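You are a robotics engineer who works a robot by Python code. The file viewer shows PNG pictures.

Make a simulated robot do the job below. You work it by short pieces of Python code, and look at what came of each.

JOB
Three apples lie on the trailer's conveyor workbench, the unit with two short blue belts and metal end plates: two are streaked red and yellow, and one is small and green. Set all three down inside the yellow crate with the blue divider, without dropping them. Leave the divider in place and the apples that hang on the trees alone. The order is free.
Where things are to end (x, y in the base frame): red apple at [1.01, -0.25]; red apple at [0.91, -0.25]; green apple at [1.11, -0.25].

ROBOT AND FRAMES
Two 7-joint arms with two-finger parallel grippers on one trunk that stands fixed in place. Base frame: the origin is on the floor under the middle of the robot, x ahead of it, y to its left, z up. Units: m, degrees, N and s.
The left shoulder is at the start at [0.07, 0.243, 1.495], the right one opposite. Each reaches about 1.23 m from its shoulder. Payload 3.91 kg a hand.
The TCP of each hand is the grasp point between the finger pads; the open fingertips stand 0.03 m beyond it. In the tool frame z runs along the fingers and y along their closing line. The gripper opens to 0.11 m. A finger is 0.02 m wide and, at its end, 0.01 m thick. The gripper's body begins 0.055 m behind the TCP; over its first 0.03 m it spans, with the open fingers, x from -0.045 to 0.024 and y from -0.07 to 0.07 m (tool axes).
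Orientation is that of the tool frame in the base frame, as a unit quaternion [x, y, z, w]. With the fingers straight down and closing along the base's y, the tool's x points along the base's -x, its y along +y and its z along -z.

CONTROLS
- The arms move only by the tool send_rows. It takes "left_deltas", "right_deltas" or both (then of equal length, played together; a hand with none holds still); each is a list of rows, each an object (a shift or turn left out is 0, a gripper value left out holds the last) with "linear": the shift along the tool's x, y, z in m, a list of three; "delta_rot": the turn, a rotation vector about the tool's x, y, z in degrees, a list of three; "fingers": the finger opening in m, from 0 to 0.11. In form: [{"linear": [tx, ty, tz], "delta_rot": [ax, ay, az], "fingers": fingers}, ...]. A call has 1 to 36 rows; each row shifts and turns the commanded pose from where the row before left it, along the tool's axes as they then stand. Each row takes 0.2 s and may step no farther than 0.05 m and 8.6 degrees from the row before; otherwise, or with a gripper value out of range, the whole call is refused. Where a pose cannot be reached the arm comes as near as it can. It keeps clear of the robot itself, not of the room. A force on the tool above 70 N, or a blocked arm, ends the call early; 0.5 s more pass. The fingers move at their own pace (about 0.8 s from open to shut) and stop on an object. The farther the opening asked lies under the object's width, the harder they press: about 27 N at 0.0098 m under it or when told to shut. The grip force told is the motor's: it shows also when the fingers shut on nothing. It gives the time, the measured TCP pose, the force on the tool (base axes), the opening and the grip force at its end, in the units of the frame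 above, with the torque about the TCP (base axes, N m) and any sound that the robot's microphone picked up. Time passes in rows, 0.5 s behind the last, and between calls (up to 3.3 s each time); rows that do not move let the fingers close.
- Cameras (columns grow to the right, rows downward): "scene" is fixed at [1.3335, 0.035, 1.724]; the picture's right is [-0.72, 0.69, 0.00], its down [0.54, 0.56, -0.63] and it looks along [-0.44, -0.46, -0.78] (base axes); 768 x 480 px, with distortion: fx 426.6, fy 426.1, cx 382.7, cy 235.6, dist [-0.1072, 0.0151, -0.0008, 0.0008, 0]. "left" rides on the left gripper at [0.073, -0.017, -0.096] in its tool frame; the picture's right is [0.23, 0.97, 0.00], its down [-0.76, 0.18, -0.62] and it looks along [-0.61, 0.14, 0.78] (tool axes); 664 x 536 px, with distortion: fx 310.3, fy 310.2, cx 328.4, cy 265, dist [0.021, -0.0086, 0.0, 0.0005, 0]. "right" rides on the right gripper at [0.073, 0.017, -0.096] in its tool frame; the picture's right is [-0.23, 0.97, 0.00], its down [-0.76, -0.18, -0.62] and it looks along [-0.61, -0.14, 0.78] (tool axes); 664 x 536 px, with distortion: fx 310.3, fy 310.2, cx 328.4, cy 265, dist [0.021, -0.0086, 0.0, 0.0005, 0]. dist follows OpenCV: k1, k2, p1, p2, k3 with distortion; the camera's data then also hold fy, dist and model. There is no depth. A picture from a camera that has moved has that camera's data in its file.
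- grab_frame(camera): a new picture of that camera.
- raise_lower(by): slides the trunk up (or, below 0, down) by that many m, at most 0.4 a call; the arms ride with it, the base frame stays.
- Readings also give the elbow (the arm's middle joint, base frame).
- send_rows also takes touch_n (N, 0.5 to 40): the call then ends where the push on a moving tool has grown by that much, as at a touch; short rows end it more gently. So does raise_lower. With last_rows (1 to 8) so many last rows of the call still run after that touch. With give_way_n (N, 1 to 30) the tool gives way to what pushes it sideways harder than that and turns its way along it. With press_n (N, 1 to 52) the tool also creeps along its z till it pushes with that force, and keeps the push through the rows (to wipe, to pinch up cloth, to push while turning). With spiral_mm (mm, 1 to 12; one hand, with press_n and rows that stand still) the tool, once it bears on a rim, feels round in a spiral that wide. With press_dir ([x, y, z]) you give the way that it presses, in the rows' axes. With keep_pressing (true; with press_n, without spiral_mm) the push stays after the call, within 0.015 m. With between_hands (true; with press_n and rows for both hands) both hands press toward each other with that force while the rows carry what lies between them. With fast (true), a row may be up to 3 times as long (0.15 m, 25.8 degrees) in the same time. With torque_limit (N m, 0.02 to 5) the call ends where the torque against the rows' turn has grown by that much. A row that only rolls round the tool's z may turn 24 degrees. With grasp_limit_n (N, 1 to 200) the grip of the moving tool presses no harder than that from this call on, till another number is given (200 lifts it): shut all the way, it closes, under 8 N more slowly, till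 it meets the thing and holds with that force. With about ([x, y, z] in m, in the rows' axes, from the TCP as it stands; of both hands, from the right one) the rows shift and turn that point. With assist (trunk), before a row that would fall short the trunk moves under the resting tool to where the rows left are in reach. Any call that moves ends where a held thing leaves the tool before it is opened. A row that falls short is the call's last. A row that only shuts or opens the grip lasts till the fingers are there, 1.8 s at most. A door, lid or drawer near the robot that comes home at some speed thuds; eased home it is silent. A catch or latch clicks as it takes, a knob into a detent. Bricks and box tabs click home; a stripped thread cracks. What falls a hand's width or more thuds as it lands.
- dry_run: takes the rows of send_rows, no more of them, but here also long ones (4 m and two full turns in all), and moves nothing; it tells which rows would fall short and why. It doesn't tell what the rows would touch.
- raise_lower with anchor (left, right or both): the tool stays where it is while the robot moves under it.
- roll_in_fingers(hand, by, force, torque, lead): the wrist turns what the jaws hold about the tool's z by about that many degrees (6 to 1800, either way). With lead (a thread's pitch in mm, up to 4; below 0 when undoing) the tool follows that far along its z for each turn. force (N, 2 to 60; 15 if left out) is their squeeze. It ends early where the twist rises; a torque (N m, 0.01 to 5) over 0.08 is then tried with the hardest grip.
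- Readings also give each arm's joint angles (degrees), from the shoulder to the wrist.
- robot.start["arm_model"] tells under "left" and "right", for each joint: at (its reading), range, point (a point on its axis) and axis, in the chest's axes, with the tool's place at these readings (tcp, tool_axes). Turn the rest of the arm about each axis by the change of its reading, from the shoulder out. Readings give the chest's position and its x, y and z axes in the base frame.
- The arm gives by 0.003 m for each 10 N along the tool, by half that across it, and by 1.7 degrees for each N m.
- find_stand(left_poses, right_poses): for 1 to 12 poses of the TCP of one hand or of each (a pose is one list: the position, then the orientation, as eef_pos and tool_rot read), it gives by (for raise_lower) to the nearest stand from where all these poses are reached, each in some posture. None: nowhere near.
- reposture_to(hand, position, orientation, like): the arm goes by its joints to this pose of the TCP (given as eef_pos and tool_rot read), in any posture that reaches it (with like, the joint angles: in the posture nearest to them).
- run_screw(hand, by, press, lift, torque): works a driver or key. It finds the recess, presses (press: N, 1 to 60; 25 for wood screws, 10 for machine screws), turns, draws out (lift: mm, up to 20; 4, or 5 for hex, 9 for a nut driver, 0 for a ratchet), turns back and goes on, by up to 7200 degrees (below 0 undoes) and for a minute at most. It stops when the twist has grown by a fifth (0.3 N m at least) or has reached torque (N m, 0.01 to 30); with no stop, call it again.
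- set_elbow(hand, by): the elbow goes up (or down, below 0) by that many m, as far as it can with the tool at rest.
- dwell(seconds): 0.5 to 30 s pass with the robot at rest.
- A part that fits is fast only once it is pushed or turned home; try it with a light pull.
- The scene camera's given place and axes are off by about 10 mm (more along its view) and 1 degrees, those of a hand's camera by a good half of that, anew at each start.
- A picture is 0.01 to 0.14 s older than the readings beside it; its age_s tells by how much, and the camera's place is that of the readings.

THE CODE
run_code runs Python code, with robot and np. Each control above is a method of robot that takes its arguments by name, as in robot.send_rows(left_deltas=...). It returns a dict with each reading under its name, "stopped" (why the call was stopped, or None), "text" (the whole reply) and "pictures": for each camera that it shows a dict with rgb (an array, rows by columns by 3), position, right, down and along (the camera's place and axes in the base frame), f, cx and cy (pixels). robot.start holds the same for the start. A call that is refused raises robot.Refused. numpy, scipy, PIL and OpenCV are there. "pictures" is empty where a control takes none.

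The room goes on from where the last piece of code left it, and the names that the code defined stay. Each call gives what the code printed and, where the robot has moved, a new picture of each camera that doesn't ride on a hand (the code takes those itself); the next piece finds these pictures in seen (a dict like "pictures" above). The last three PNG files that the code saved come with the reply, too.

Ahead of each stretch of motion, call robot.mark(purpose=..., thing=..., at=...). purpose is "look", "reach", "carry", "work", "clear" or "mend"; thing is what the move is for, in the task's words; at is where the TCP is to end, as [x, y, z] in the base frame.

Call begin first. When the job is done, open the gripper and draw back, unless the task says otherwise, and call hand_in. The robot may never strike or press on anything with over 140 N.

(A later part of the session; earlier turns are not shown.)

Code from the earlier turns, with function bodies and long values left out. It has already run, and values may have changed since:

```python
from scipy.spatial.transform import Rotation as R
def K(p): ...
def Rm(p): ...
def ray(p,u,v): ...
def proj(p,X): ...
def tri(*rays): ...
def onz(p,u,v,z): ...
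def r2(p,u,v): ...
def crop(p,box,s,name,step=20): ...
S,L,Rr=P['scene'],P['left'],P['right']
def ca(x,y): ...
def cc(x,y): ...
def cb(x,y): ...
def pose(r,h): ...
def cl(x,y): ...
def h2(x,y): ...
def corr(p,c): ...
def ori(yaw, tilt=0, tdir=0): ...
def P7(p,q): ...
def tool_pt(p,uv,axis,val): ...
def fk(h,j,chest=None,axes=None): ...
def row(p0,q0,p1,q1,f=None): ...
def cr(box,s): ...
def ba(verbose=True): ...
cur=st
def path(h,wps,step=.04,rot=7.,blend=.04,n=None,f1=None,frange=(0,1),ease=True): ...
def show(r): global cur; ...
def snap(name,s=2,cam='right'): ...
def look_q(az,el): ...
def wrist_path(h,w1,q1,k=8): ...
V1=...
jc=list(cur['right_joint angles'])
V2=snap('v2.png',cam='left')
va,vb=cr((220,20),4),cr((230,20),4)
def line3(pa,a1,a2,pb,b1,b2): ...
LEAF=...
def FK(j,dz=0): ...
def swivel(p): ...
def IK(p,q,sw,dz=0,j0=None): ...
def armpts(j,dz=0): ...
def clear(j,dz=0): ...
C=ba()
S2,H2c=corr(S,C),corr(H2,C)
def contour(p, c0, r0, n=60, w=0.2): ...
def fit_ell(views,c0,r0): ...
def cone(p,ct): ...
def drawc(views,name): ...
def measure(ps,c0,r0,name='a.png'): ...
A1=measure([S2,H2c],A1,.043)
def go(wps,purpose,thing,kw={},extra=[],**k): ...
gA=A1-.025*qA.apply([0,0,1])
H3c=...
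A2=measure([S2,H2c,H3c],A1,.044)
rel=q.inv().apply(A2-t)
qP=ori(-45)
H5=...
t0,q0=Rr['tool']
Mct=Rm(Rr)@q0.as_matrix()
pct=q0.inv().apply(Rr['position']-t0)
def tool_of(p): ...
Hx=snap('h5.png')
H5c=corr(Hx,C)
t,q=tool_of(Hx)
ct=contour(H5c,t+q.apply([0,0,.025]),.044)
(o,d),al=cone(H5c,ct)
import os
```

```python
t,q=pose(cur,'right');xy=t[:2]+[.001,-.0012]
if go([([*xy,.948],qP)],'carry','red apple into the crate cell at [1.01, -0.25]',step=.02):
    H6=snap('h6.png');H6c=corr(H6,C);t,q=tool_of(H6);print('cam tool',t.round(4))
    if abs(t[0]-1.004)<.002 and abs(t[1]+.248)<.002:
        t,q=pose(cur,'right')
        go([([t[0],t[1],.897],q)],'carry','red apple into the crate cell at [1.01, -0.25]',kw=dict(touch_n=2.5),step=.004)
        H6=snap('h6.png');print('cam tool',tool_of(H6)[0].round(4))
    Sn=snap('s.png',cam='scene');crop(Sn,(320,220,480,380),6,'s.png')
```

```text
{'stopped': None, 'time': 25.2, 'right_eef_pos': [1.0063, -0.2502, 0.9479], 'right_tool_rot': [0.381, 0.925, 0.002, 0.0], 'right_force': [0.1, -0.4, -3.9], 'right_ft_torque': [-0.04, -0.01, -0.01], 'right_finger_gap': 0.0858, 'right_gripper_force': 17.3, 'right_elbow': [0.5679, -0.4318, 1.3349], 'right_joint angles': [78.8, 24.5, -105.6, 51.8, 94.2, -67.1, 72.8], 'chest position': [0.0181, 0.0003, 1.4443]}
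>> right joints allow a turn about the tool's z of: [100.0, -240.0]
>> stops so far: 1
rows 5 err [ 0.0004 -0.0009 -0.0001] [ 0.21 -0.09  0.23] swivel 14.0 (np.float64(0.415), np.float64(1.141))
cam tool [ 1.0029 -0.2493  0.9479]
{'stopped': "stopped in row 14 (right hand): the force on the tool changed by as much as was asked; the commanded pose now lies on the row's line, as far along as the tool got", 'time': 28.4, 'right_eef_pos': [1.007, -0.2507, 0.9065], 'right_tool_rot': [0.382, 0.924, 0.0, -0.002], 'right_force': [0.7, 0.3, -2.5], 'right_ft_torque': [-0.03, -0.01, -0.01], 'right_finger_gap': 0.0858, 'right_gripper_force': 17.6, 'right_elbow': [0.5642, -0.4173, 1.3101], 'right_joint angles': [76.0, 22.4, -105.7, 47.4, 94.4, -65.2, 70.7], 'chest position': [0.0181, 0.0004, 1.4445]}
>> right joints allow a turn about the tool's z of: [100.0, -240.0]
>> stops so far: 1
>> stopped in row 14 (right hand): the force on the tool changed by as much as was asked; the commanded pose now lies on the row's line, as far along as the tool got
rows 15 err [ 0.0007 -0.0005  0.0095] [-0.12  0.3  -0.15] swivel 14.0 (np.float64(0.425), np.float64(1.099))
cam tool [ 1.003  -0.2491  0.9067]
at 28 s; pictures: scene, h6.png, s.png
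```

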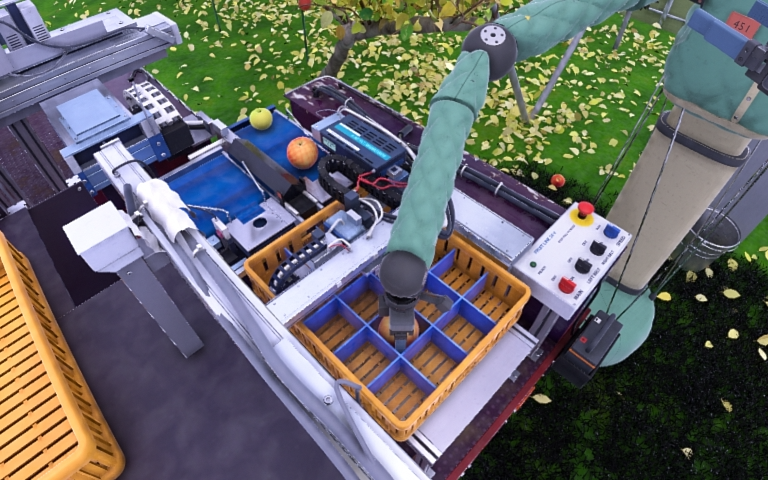

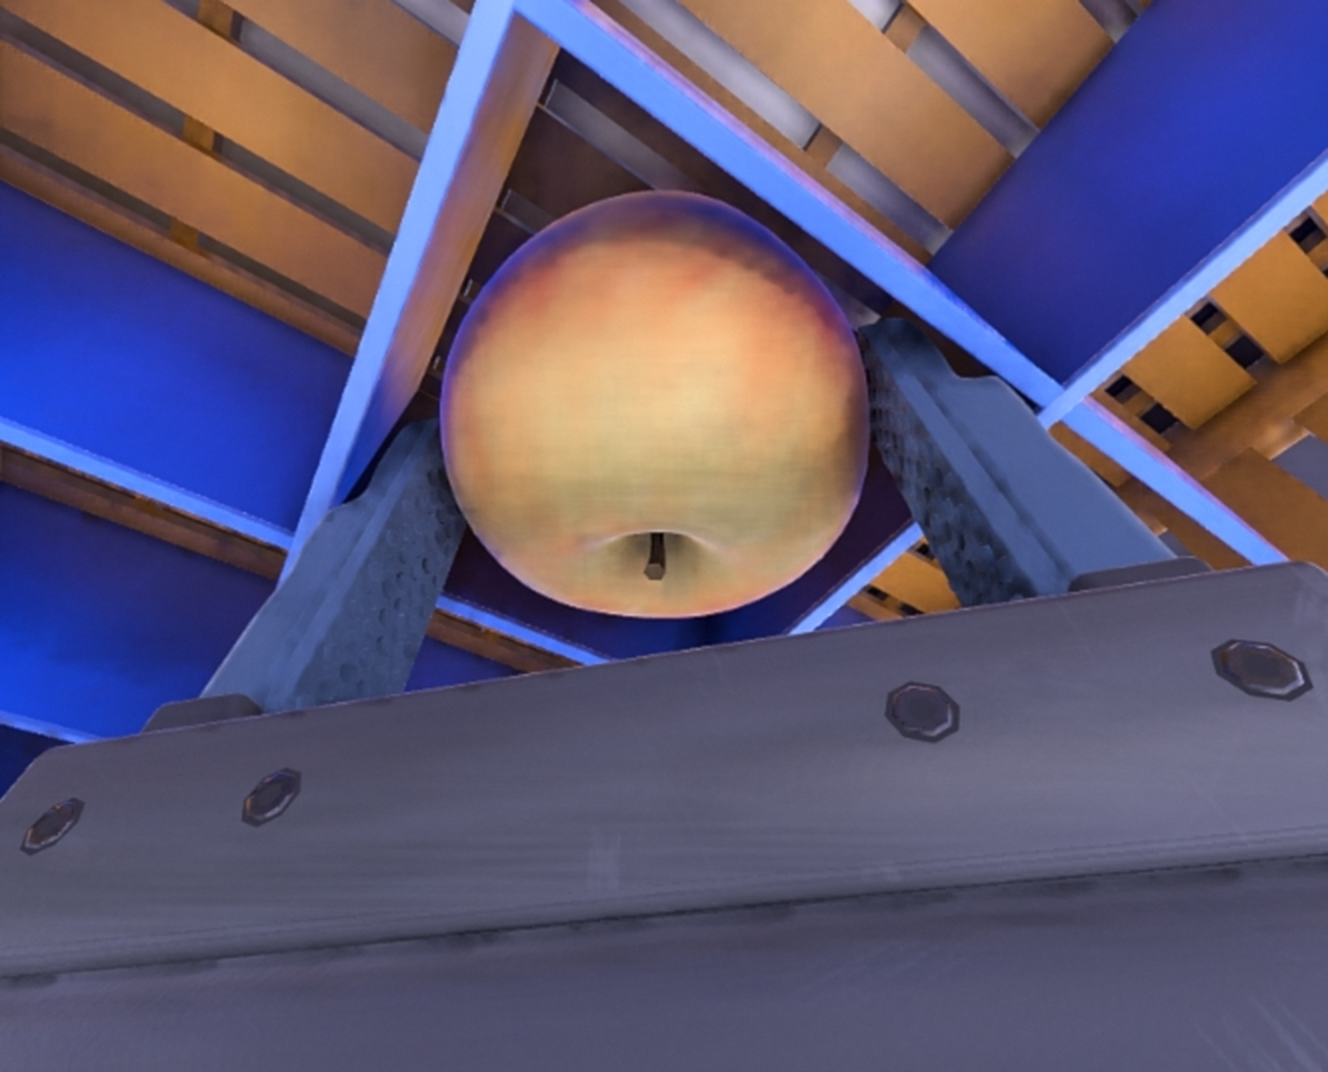

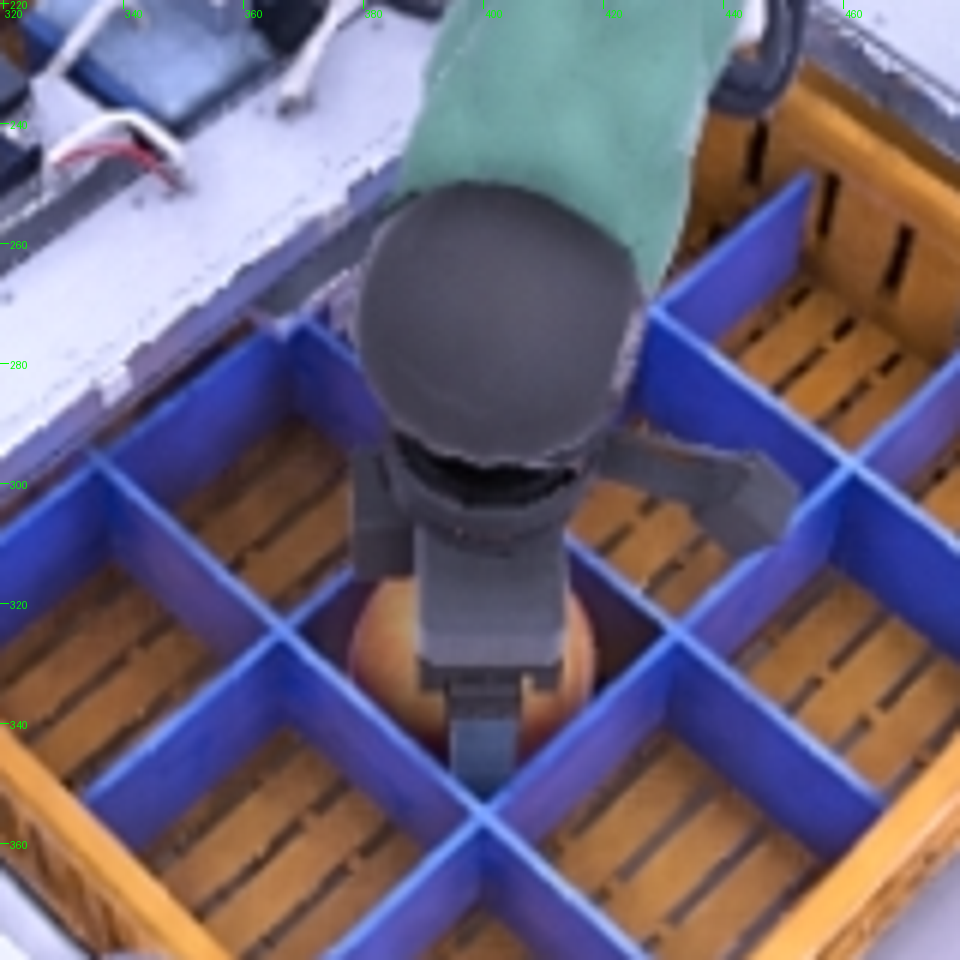

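```python
V5=snap('v5.png',cam='left');V5c=corr(V5,C)
crop(V5,(280,100,440,270),6,'a.png')
print(proj(V5c,LEAF).round())
jn=np.array(cur['right_joint angles'])
for p,q in [([.95,-.5,1.13],ori(-20)),([.89,-.7,1.13],ori(-5)),([.838,-.794,1.12],ori(0)),([.838,-.794,1.06],ori(0)),([.838,-.794,.99],ori(0)),([.86,-.78,1.16],ori(0)),([.88,-.52,1.16],ori(-20))]:
    print(p,[float(clear(IK(np.array(p),q,sw,-.05,jn)[0],-.05)[0]) for sw in (-30,-15,0,14,30)])
```

```text
[[367. 168.]
 [364. 238.]
 [382. 244.]
 [397. 202.]
 [339. 171.]
 [441.  72.]]
[0.95, -0.5, 1.13] [0.277, 0.251, 0.254, 0.283, 0.334]
[0.89, -0.7, 1.13] [0.194, 0.16, 0.165, 0.201, 0.26]
[0.838, -0.794, 1.12] [0.152, 0.11, 0.115, 0.157, 0.22]
[0.838, -0.794, 1.06] [0.17, 0.125, 0.116, 0.146, 0.203]
[0.838, -0.794, 0.99] [0.196, 0.152, 0.133, 0.148, 0.192]
[0.86, -0.78, 1.16] [0.16, 0.13, 0.141, 0.183, 0.243]
[0.88, -0.52, 1.16] [0.217, 0.177, 0.186, 0.233, 0.305]
at 28 s; pictures: v5.png, a.png
```

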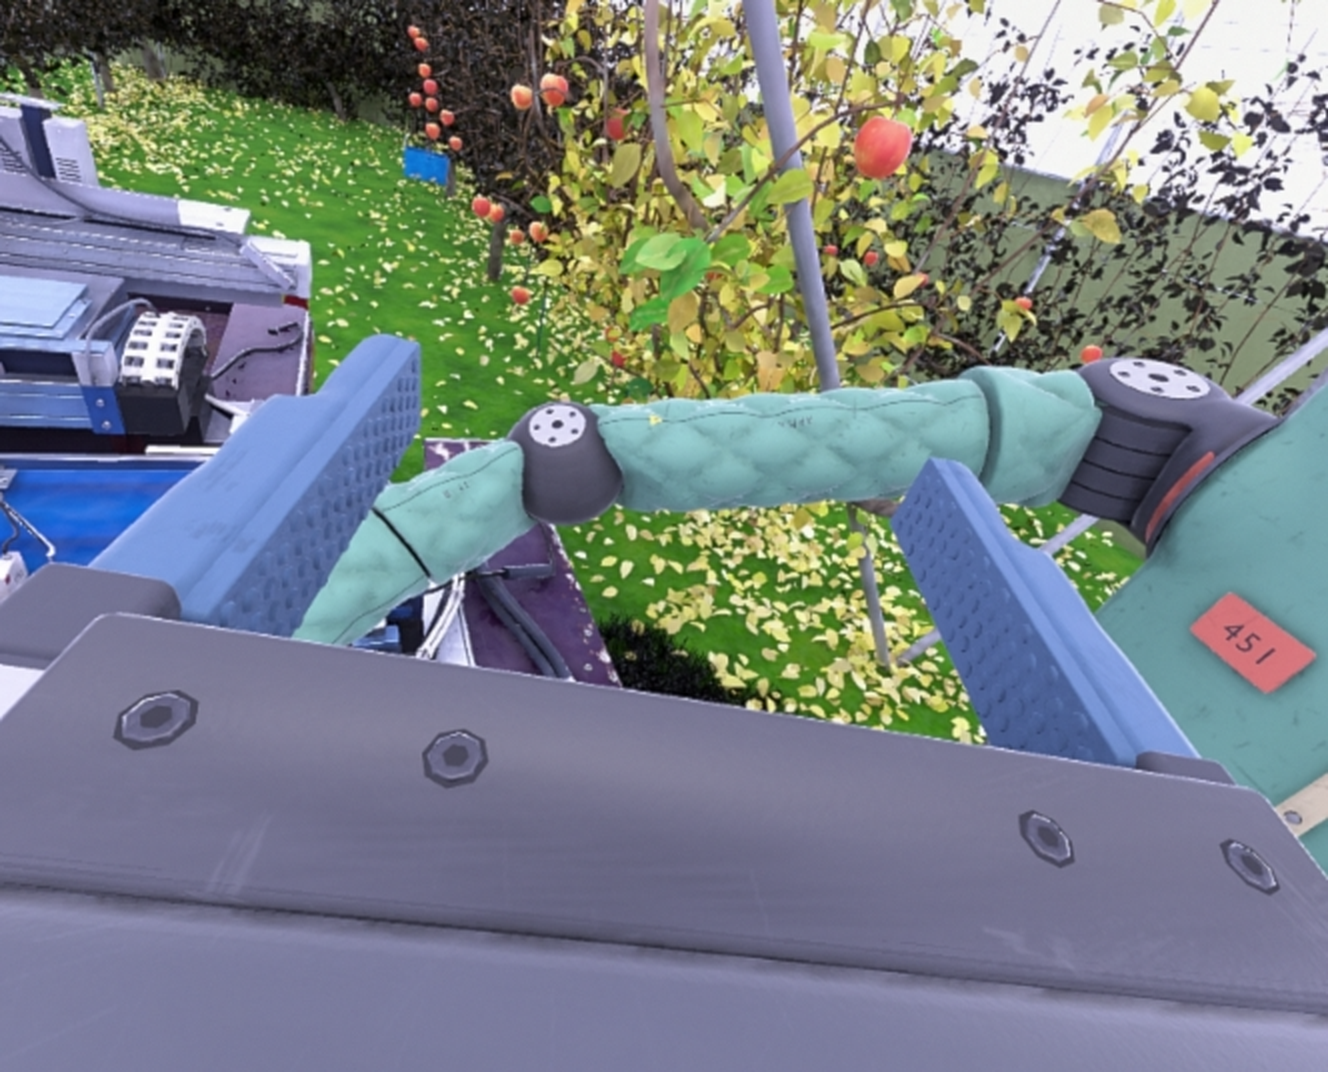

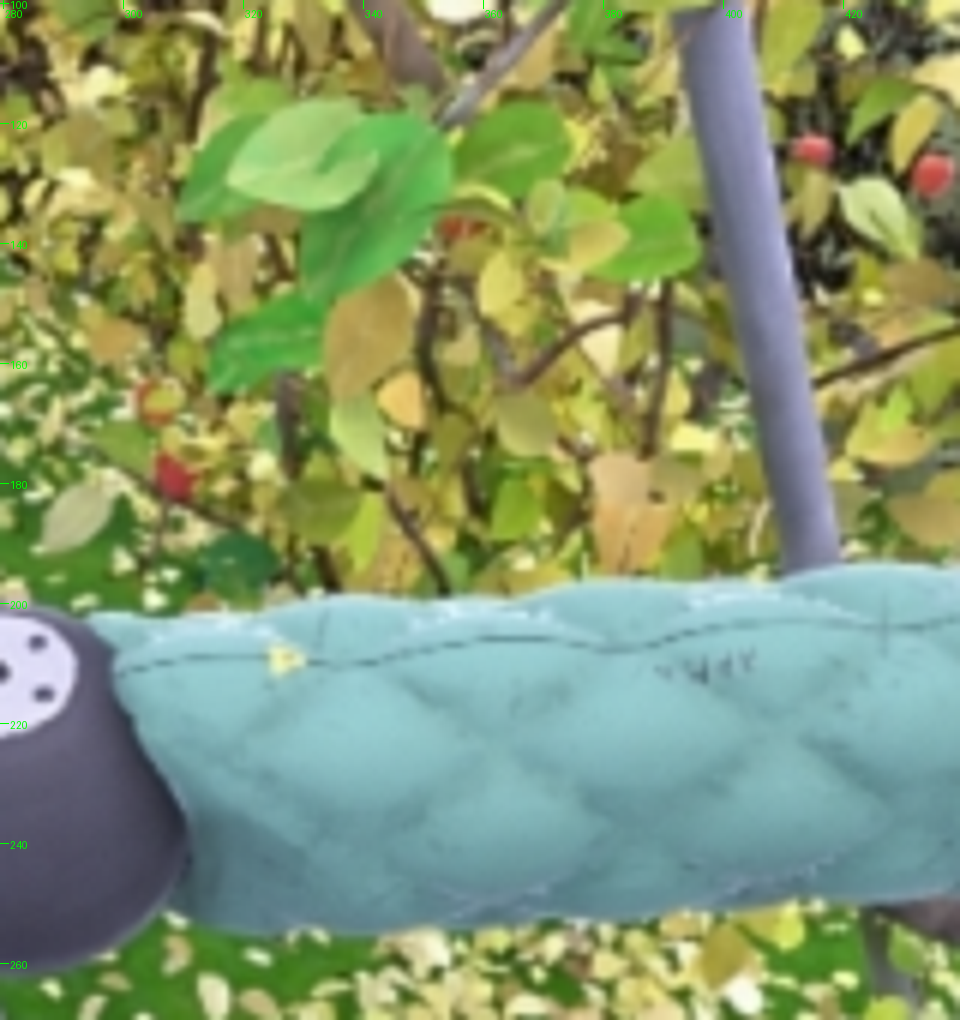

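```python
V1c,V2c=corr(V1,C),corr(V2,C);v5=cr((280,100),6);v1=cr((240,90),9)
new=[]
for k,(pa,a,b) in {'light':(V1c,v1(400,236),(315,100)),'green':(V1c,v1(520,252),(400,114)),'dark':(V1c,v1(705,262),(525,102)),'orange':(V2c,va(287,585),(370,335)),'twig':(V2c,va(420,596),(520,383)),'ol2':(V2c,va(437,615),(526,422))}.items():
    X,e=tri(ray(pa,*a),ray(V5c,*v5(*b)));print(k,X,e,np.linalg.norm(armpts(jc)[0]-X,axis=1).min().round(3));new.append(X)
```

```text
light [ 0.3335 -0.8451  1.4484] [0.0003, 0.0003] 0.099
green [ 0.2763 -0.8686  1.4477] [0.003, 0.003] 0.107
dark [ 0.1665 -0.9319  1.4543] [0.0015, 0.0015] 0.145
orange [ 0.1814 -1.0127  1.2913] [0.0008, 0.0008] 0.219
twig [ 0.1832 -0.8255  1.3316] [0.0027, 0.0027] 0.048
ol2 [ 0.2166 -0.7586  1.3333] [0.0038, 0.0038] 0.06
at 28 s; pictures: none, as the robot has not moved
```

```python
def atdepth(p,uv,X):
    o,d=ray(p,*uv);return o+d*np.linalg.norm(X-o)
ex=[atdepth(V5c,v5(*xy),new[0]) for xy in [(180,215),(230,175),(310,205),(378,160),(315,295),(450,180)]]+[atdepth(V5c,v5(630,310),new[5])]
LEAF=np.vstack([LEAF,new,ex,new[0]+[0,.04,-.02]]);print(np.round(ex,3))
for dz,p,q in [(-.05,[.838,-.794,1.12],ori(0)),(-.05,[.838,-.794,.99],ori(0)),(-.05,[.86,-.78,1.16],ori(0)),(-.05,[.88,-.52,1.16],ori(-20)),(-.05,[.905,-.25,1.16],ori(-45)),(-.05,[.905,-.25,.9],ori(-45)),(-.15,[.81,-1.035,.97],ori(-47,24,-47)),(-.15,[.79,-1.01,1.1],ori(-47,20,-47)),(-.15,[.95,-.7,1.15],ori(-47,10,-25)),(-.15,[1.102,-.25,.89],ori(-45,10,0))]:
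    o=[]
    for sw in (14,30,40,50):
        j,c=IK(np.array(p),q,sw,dz,jn);o.append((float(clear(j,dz)[0]),int(j[2]),int(j[3])))
    print(dz,p,o)
```

```text
[[ 0.388 -0.856  1.383]
 [ 0.367 -0.852  1.406]
 [ 0.329 -0.834  1.402]
 [ 0.301 -0.826  1.43 ]
 [ 0.321 -0.82   1.363]
 [ 0.268 -0.808  1.43 ]
 [ 0.178 -0.751  1.396]]
-0.05 [0.838, -0.794, 1.12] [(0.055, -105, 59), (0.107, -131, 59), (0.151, -145, 59), (0.155, -146, 59)]
-0.05 [0.838, -0.794, 0.99] [(0.103, -95, 52), (0.107, -120, 52), (0.13, -134, 52), (0.164, -146, 52)]
-0.05 [0.86, -0.78, 1.16] [(0.076, -108, 58), (0.134, -133, 58), (0.177, -146, 58), (0.179, -146, 58)]
-0.05 [0.88, -0.52, 1.16] [(0.132, -110, 79), (0.208, -134, 79), (0.264, -146, 79), (0.268, -146, 79)]
-0.05 [0.905, -0.25, 1.16] [(0.284, -108, 83), (0.342, -127, 83), (0.388, -137, 83), (0.432, -146, 83)]
-0.05 [0.905, -0.25, 0.9] [(0.34, -107, 69), (0.368, -125, 69), (0.397, -135, 69), (0.432, -145, 69)]
-0.15 [0.81, -1.035, 0.97] [(0.112, -93, 36), (0.094, -117, 36), (0.097, -131, 36), (0.112, -144, 36)]
-0.15 [0.79, -1.01, 1.1] [(0.026, -110, 49), (0.03, -138, 49), (0.032, -146, 49), (0.033, -146, 49)]
-0.15 [0.95, -0.7, 1.15] [(0.132, -111, 58), (0.161, -134, 58), (0.196, -146, 58), (0.199, -146, 58)]
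-0.15 [1.102, -0.25, 0.89] [(0.458, -104, 31), (0.465, -121, 31), (0.471, -131, 31), (0.479, -141, 31)]
at 28 s; pictures: none, as the robot has not moved
```

```python
def release(gap,wps,thing,f1=.11,fr=.4):
    t,q=pose(cur,'right')
    rows=[{'fingers':gap},{'fingers':gap}]+path('right',wps,step=.03,blend=.04,f1=f1,frange=(fr,1))
    d=robot.dry_run(right_deltas=rows)['text']
    if 'every row' not in d: print('NOT RUN',d);return False
    robot.mark(purpose='clear',thing=thing,at=[float(x) for x in wps[-1][0]])
    show(robot.send_rows(right_deltas=rows));return not cur['stopped']
t,q=pose(cur,'right')
release(.092,[([t[0],t[1],1.04],q),([.99,-.29,1.15],ori(-40))],'red apple in the crate')
H7=snap('h7.png')
jn=np.array(cur['right_joint angles']);preB=np.array([.842,-.794,1.125])
j1,c=IK(preB,ori(0),37,-.05,jn);print(j1.round(1),c)
for u in np.linspace(0,1,9):
    j=jn+(j1-jn)*u;print('  ',u,clear(j,-.05)[0],clear(j,-.05)[2],FK(j,-.05)[0][7].round(3))
```

```text
{'stopped': None, 'time': 32.6, 'right_eef_pos': [0.9866, -0.2875, 1.1533], 'right_tool_rot': [0.341, 0.94, 0.0, 0.001], 'right_force': [-0.4, -0.4, -0.1], 'right_ft_torque': [-0.01, -0.02, 0.01], 'right_finger_gap': 0.1099, 'right_gripper_force': 0.0, 'right_elbow': [0.539, -0.5204, 1.4507], 'right_joint angles': [91.6, 34.4, -103.7, 67.5, 95.6, -78.0, 72.4], 'chest position': [0.0176, -0.0007, 1.444]}
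>> right joints allow a turn about the tool's z of: [100.0, -240.0]
>> stops so far: 1
[ 108.1   56.8 -141.7   59.   119.2  -65.    -8.8] 6.926035931360421e-25
   0.0 0.316 [ 0.549 -0.527  1.443] [ 0.984 -0.295  1.157]
   0.125 0.292 [ 0.535 -0.55   1.456] [ 0.982 -0.358  1.151]
   0.25 0.267 [ 0.519 -0.573  1.468] [ 0.975 -0.422  1.147]
   0.375 0.243 [ 0.501 -0.595  1.479] [ 0.964 -0.486  1.144]
   0.5 0.221 [ 0.481 -0.616  1.488] [ 0.948 -0.55   1.141]
   0.625 0.199 [ 0.461 -0.636  1.496] [ 0.928 -0.614  1.137]
   0.75 0.18 [ 0.439 -0.656  1.502] [ 0.904 -0.676  1.134]
   0.875 0.16 [ 0.416 -0.674  1.507] [ 0.875 -0.736  1.13 ]
   1.0 0.141 [ 0.392 -0.691  1.51 ] [ 0.842 -0.794  1.125]
at 33 s; pictures: scene, h7.png
```

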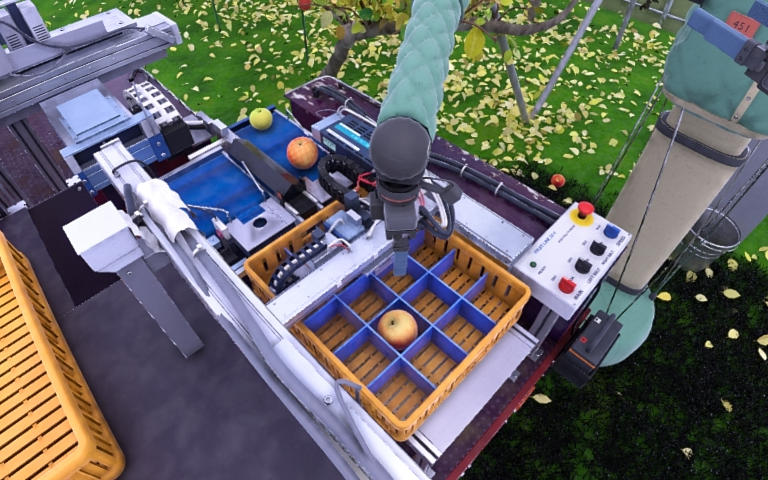

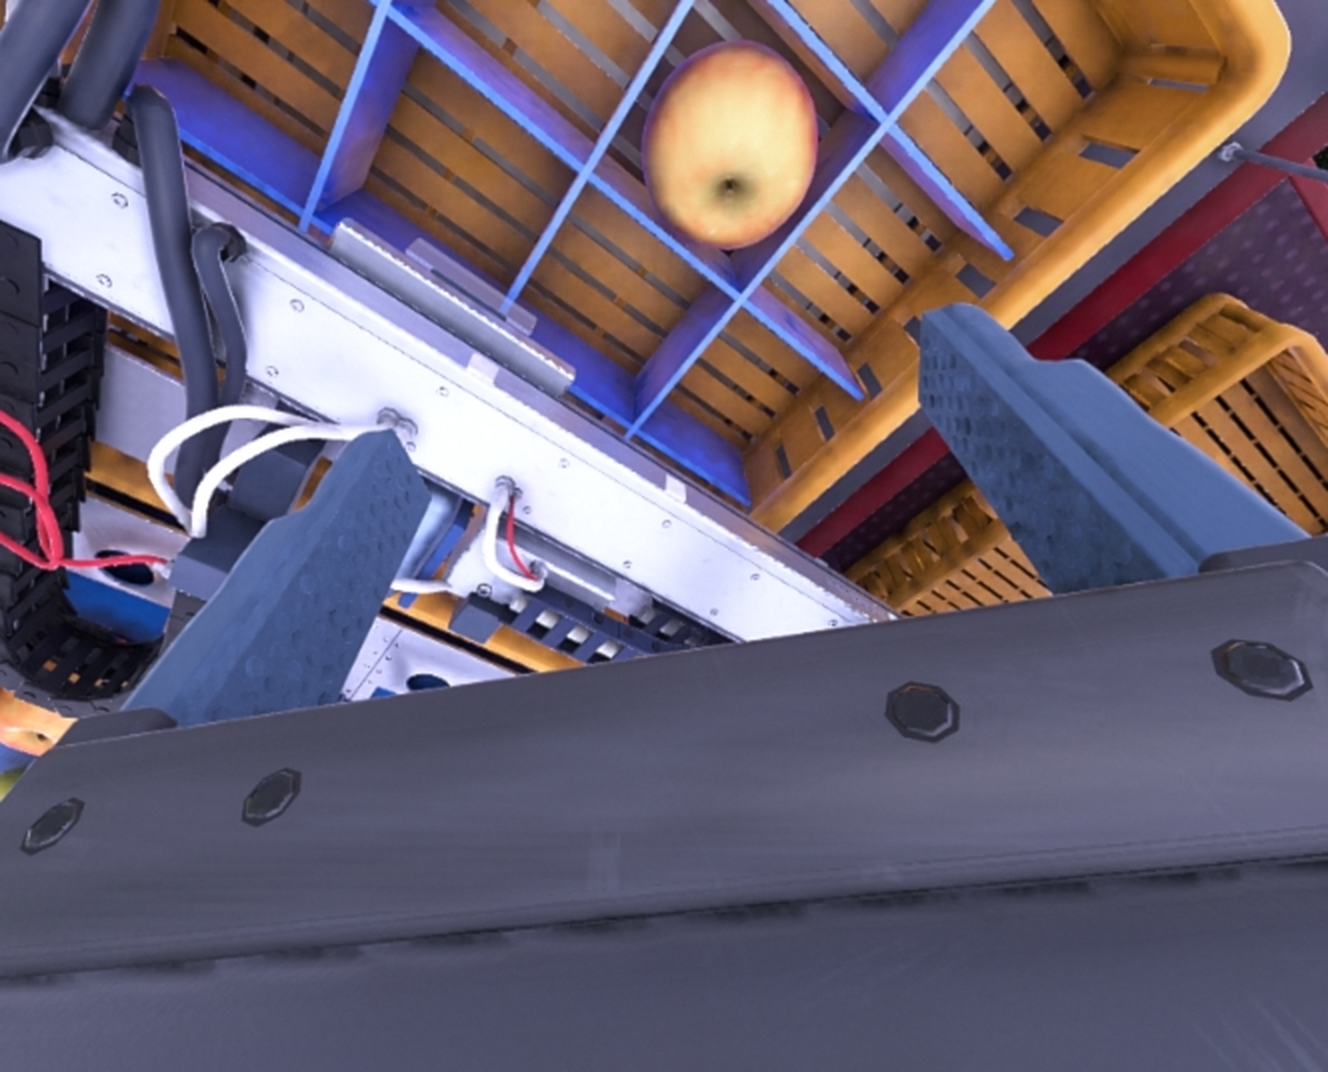

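```python
robot.mark(purpose='reach',thing='red apple on the near belt',at=[float(x) for x in preB])
show(robot.reposture_to(hand='right',position=[float(x) for x in preB],orientation=[float(x) for x in ori(0).as_quat()],like=[float(x) for x in j1]))
H8=snap('h8.png');H8c=corr(H8,C);V6=snap('v6.png',cam='left')
B1=measure([S2,H8c],np.array([.838,-.794,.965]),.044)
t,q=tool_of(H8);print(t,q.inv().apply(B1-t))
```

```text
{'stopped': None, 'time': 35.2, 'right_eef_pos': [0.8425, -0.7952, 1.1251], 'right_tool_rot': [0.002, 1.0, 0.002, -0.002], 'right_force': [0.7, 0.1, -0.1], 'right_ft_torque': [-0.02, 0.02, 0.01], 'right_finger_gap': 0.1099, 'right_gripper_force': 0.1, 'right_elbow': [0.3714, -0.691, 1.4965], 'right_joint angles': [104.8, 58.8, -134.4, 58.4, 114.7, -67.5, -8.2], 'chest position': [0.0145, -0.0041, 1.4446]}
>> stops so far: 1
sphere [ 0.8364 -0.7937  0.9653] [0.0006, 0.0006] [np.float64(0.0889), np.float64(0.0869)] ell (array([ 0.8365, -0.7939,  0.9647,  0.0434,  0.0462]), np.float64(0.0005))
[ 0.83988618 -0.79469157  1.12499299] [0.00325246 0.00078787 0.15969905]
at 35 s; pictures: scene, h8.png, v6.png, a.png
```

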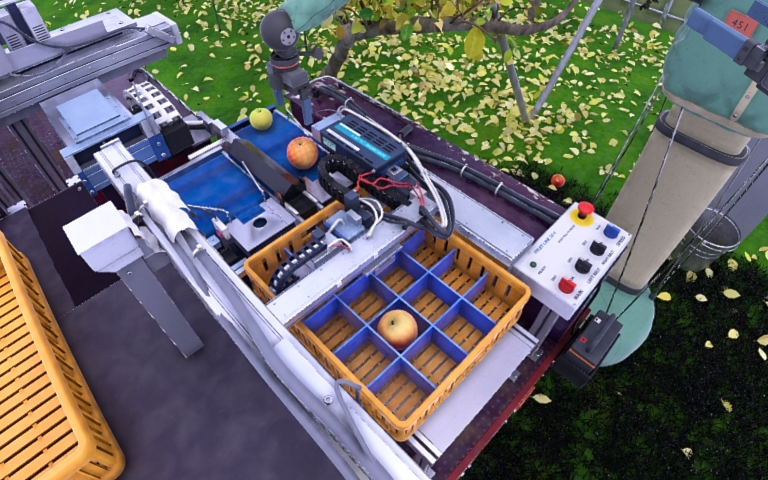

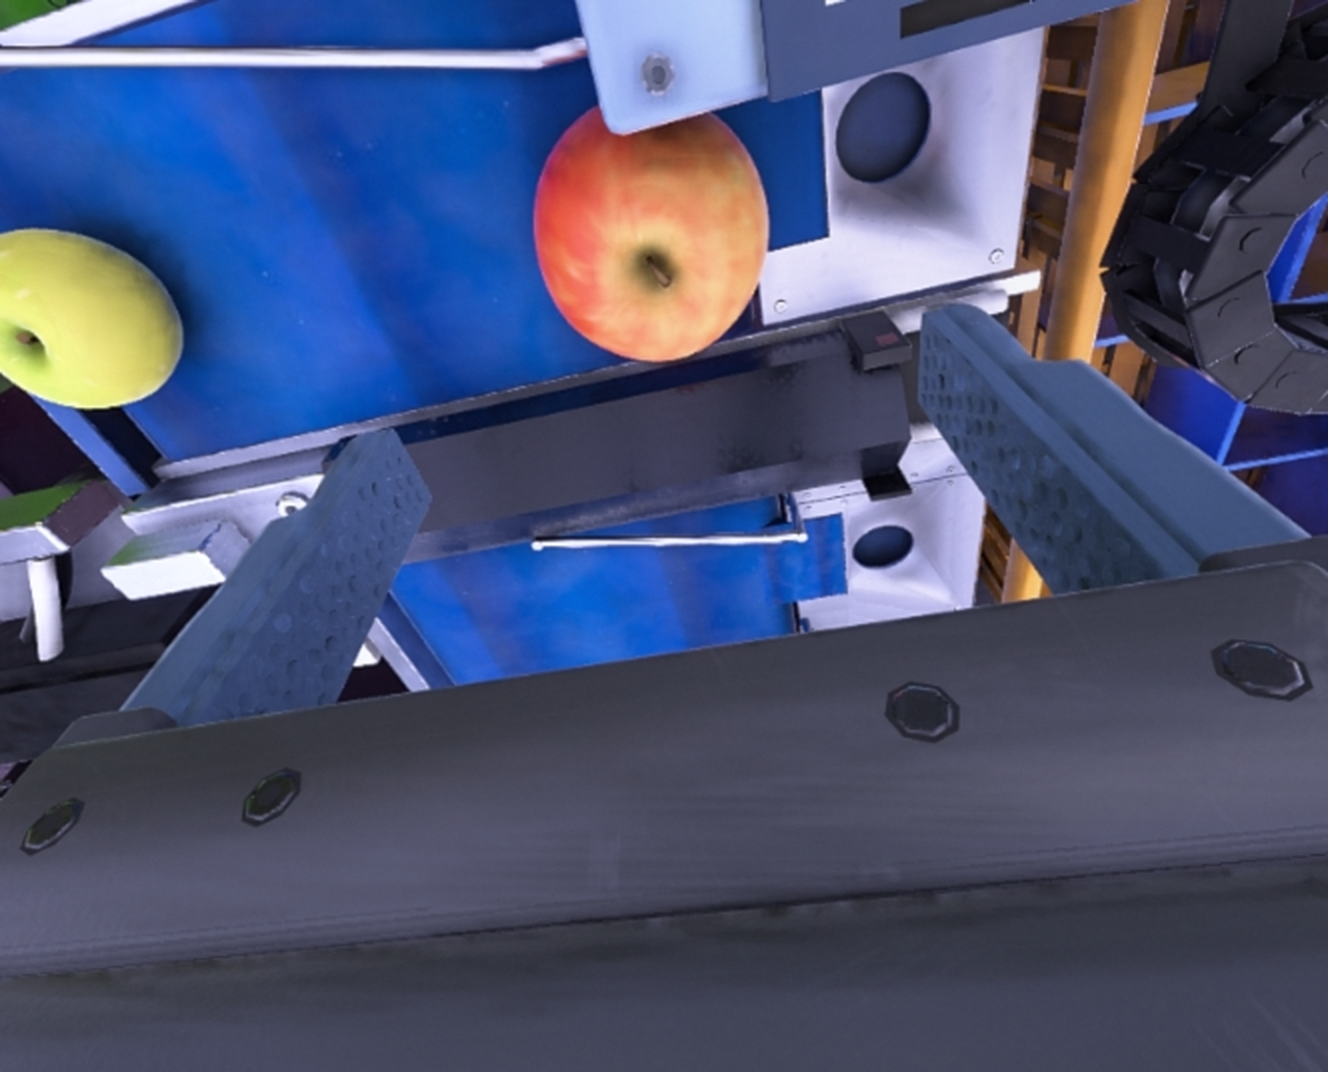

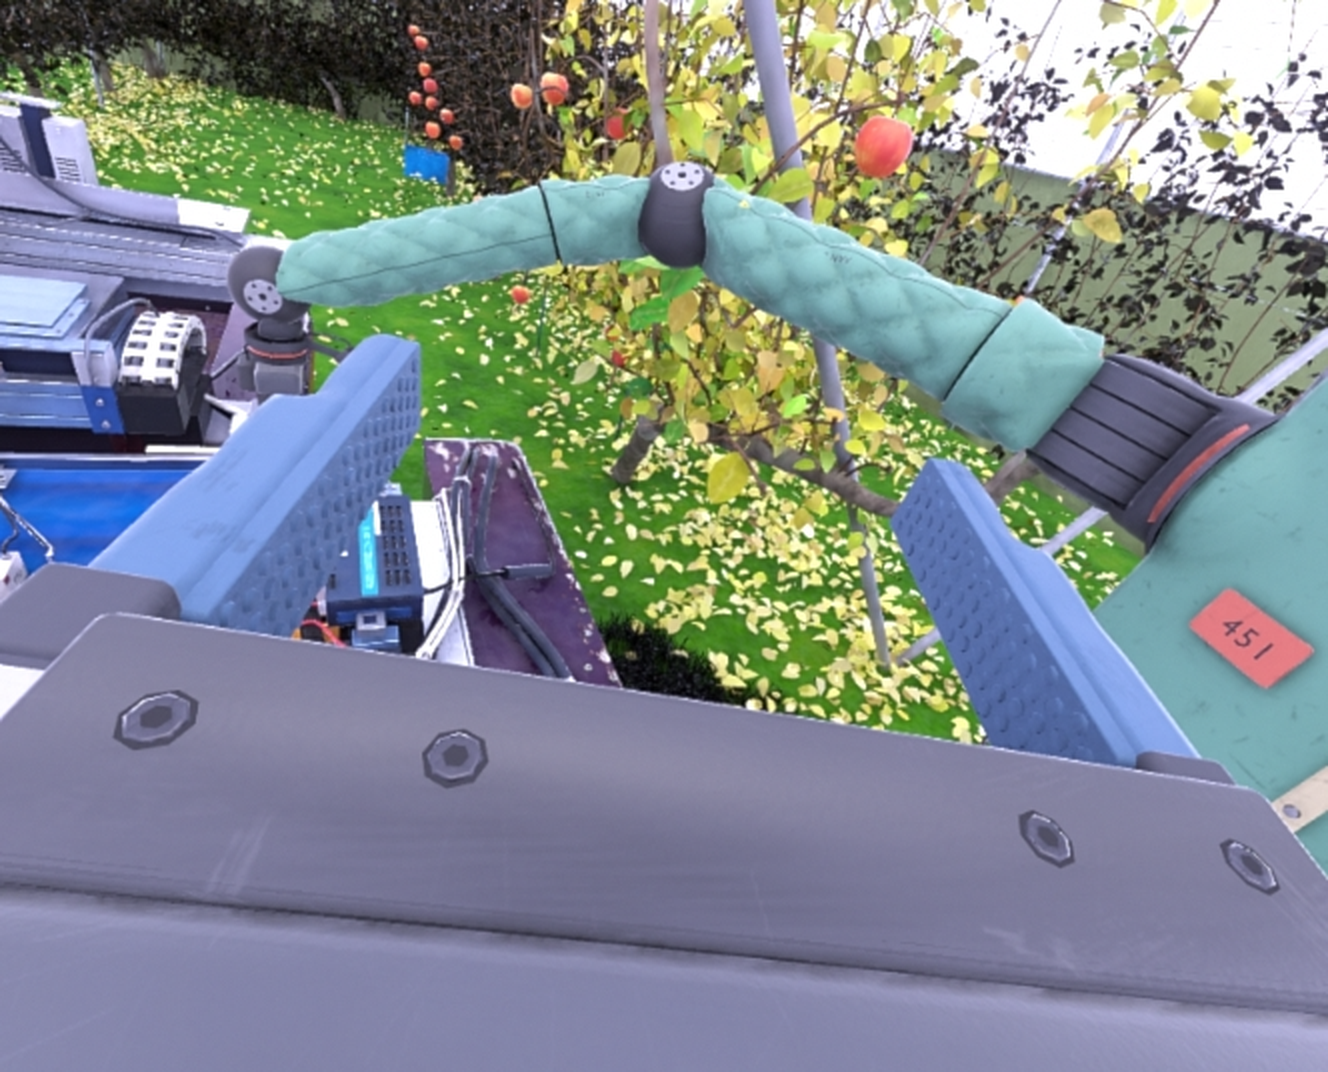

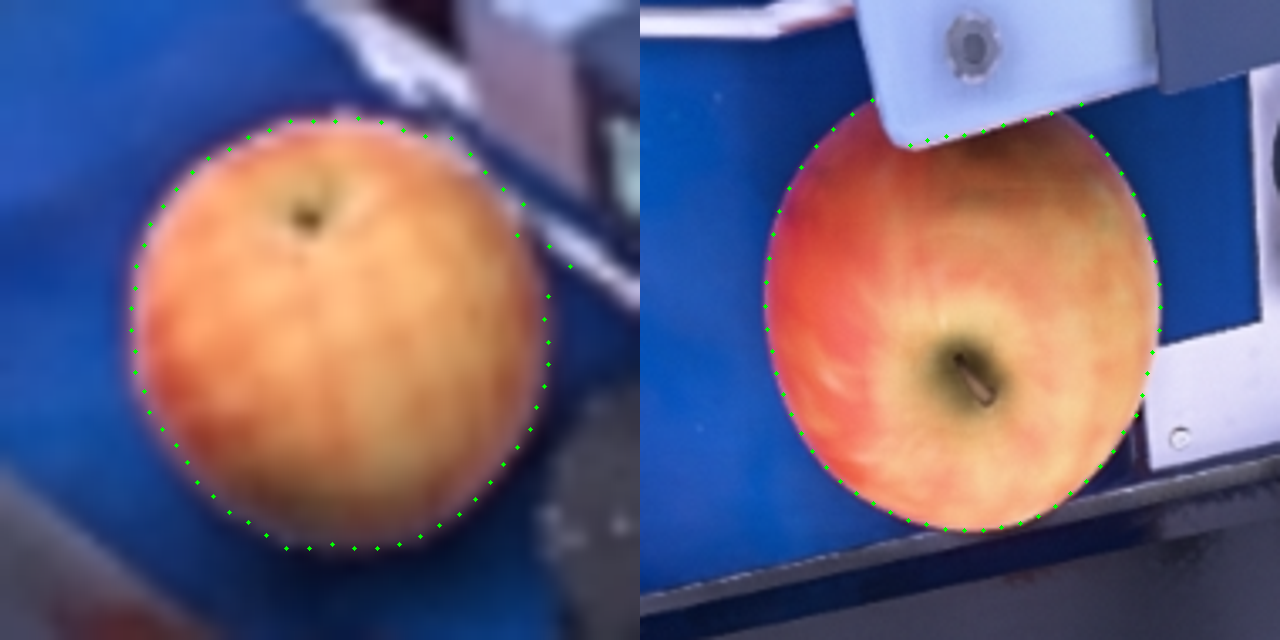

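```python
t,q=pose(cur,'right');gB=t+(B1-tool_of(H8)[0])+[0,0,.025]
if go([([gB[0]+.002,gB[1],1.06],ori(0)),(gB,ori(0))],'reach','red apple on the near belt',step=.02,blend=.02):
    H9=snap('h9.png');H9c=corr(H9,C)
    B2=measure([S2,H8c,H9c],B1,.044)
    t,q=tool_of(H9);print(q.inv().apply(B1-t),q.inv().apply(B2-t))
```

```text
{'stopped': None, 'time': 37.3, 'right_eef_pos': [0.8389, -0.7929, 0.9882], 'right_tool_rot': [0.0, 1.0, -0.001, 0.001], 'right_force': [-0.2, 0.2, -1.1], 'right_ft_torque': [-0.02, 0.01, -0.02], 'right_finger_gap': 0.1099, 'right_gripper_force': 0.1, 'right_elbow': [0.3883, -0.6798, 1.4071], 'right_joint angles': [86.4, 57.2, -120.4, 52.0, 110.4, -62.1, -9.6], 'chest position': [0.0148, -0.004, 1.4441]}
>> right joints allow a turn about the tool's z of: [190.0, -160.0]
>> stops so far: 1
rows 9 err [-0.0001  0.0013 -0.0022] [-0.11 -0.11  0.  ] swivel 30.0 (np.float64(0.106), np.float64(1.179))
sphere [ 0.837  -0.7934  0.9665] [0.0013, 0.0007, 0.0012] [np.float64(0.0888), np.float64(0.0865), np.float64(0.086)] ell (array([ 0.8366, -0.7937,  0.9651,  0.0432,  0.0467]), np.float64(0.0005))
[ 0.00077257 -0.00067145  0.02481479] [ 0.00016967 -0.00037731  0.0236148 ]
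at 37 s; pictures: scene, h9.png, a.png
```

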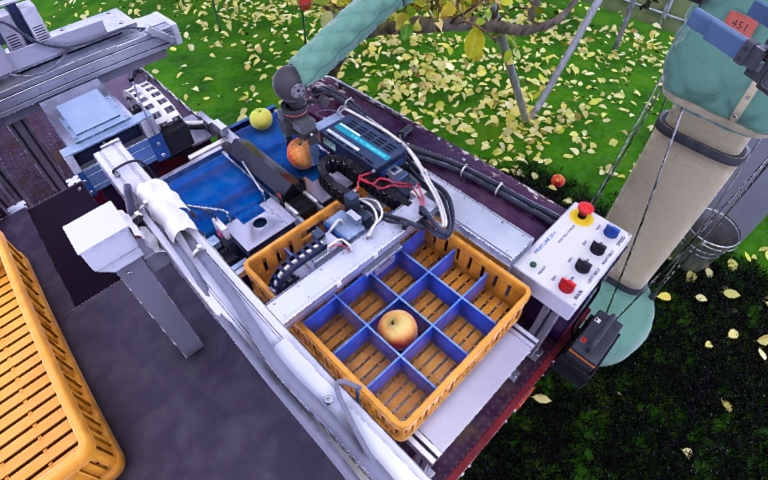

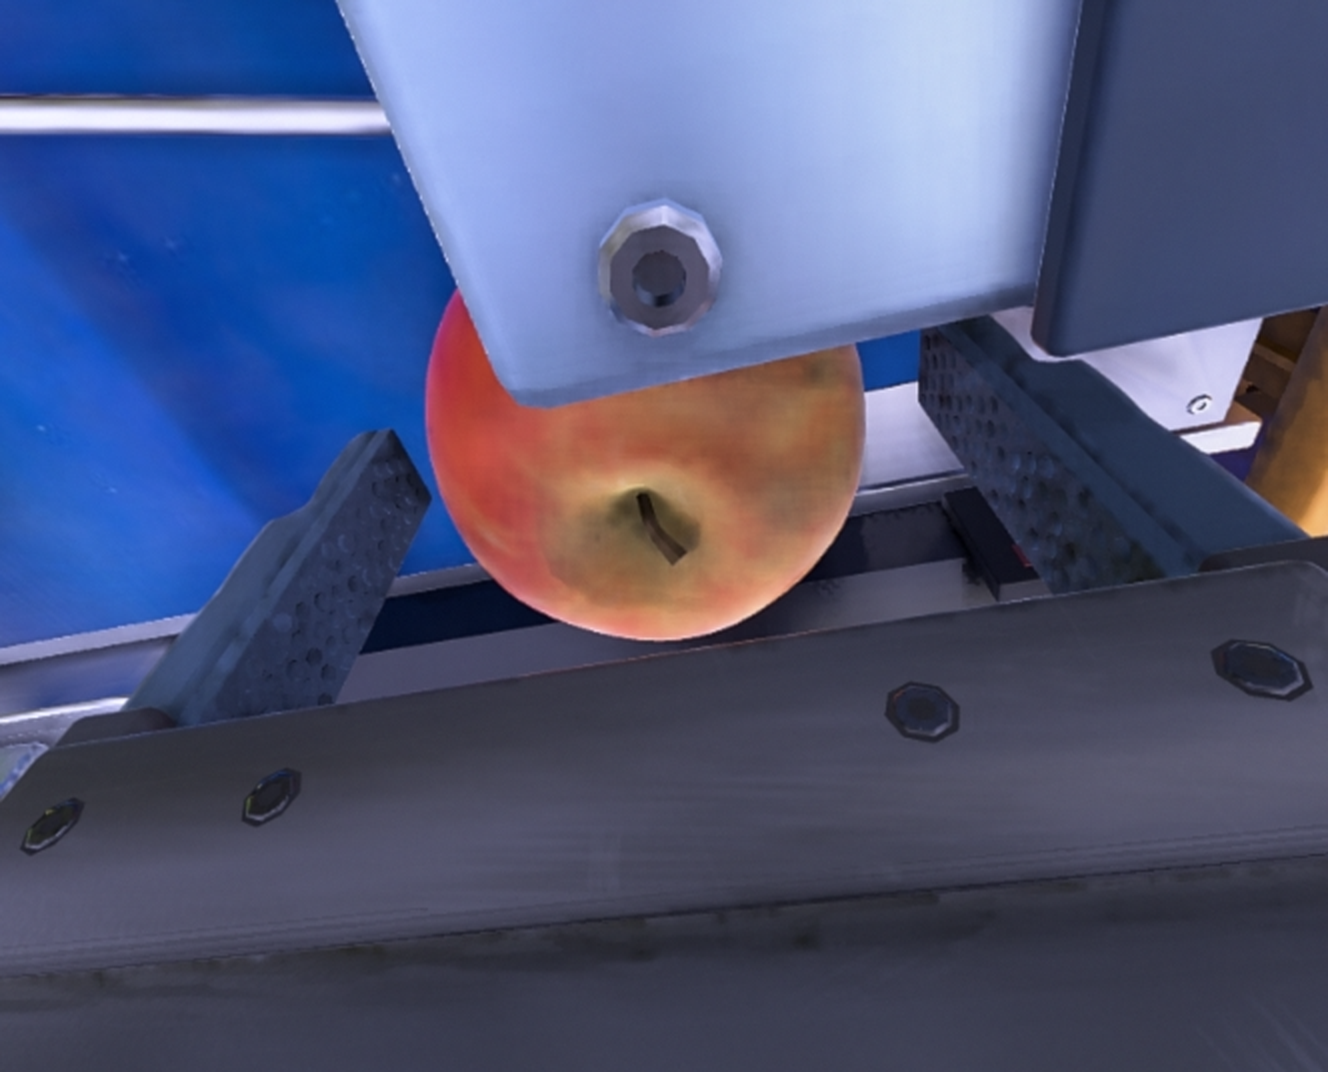

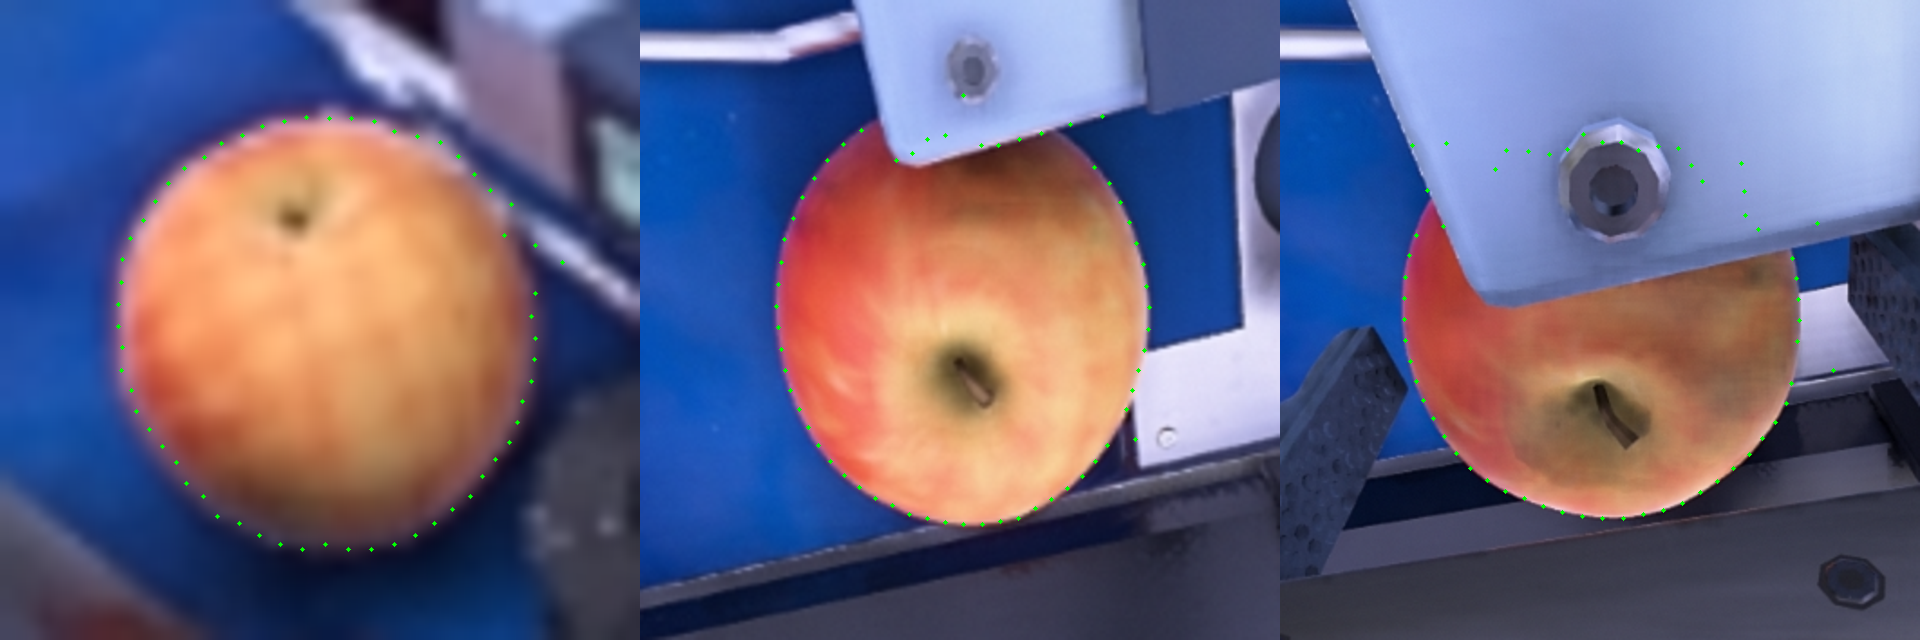

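```python
robot.mark(purpose='reach',thing='red apple on the near belt',at=[float(x) for x in gB])
show(robot.send_rows(right_deltas=[{'fingers':0.07}],grasp_limit_n=20))
if .081<cur['right_finger_gap']<.089 and cur['right_gripper_force']>10:
    if go([([gB[0]+.018,gB[1],1.025],ori(0)),([.90,-.785,1.17],ori(0)),([.915,-.26,1.165],qP),([.907,-.251,1.0],qP)],'carry','red apple to the crate cell at [0.91, -0.25]',step=.036,blend=.06):
        H10=snap('h10.png');H10c=corr(H10,C)
        t,q=tool_of(H10);ct=contour(H10c,t+q.apply([0,0,.025]),.044);(o,d),al=cone(H10c,ct);print('cam tool',t.round(4),'apple rel',q.inv().apply(o+d*.0435/np.sin(al)-t))
```

```text
{'stopped': None, 'time': 39.2, 'right_eef_pos': [0.8394, -0.7937, 0.9908], 'right_tool_rot': [-0.002, 1.0, -0.001, 0.002], 'right_force': [-1.7, -0.7, 2.9], 'right_ft_torque': [-0.03, 0.01, -0.02], 'right_finger_gap': 0.0848, 'right_gripper_force': 16.0, 'right_elbow': [0.389, -0.6779, 1.4086], 'right_joint angles': [86.2, 57.1, -120.1, 51.8, 110.4, -62.3, -9.9], 'chest position': [0.0142, -0.0038, 1.4442]}
>> right joints allow a turn about the tool's z of: [190.0, -160.0]
>> stops so far: 1
{'stopped': None, 'time': 45.1, 'right_eef_pos': [0.9049, -0.2507, 0.9991], 'right_tool_rot': [0.381, 0.924, -0.002, -0.001], 'right_force': [0.2, 0.9, -4.4], 'right_ft_torque': [0.0, 0.02, -0.02], 'right_finger_gap': 0.0848, 'right_gripper_force': 15.9, 'right_elbow': [0.541, -0.5106, 1.4432], 'right_joint angles': [92.2, 33.0, -122.4, 77.4, 99.1, -59.9, 86.5], 'chest position': [0.0176, -0.0008, 1.4459]}
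>> right joints allow a turn about the tool's z of: [90.0, -250.0]
>> stops so far: 1
rows 27 err [-0.0021  0.0003 -0.0009] [-0.17  0.19  0.18] swivel 27.0 (np.float64(0.329), np.float64(1.192))
cam tool [ 0.9034 -0.2504  1.0009] apple rel [0.00090958 0.00107255 0.02336077]
at 45 s; pictures: scene, h10.png
```

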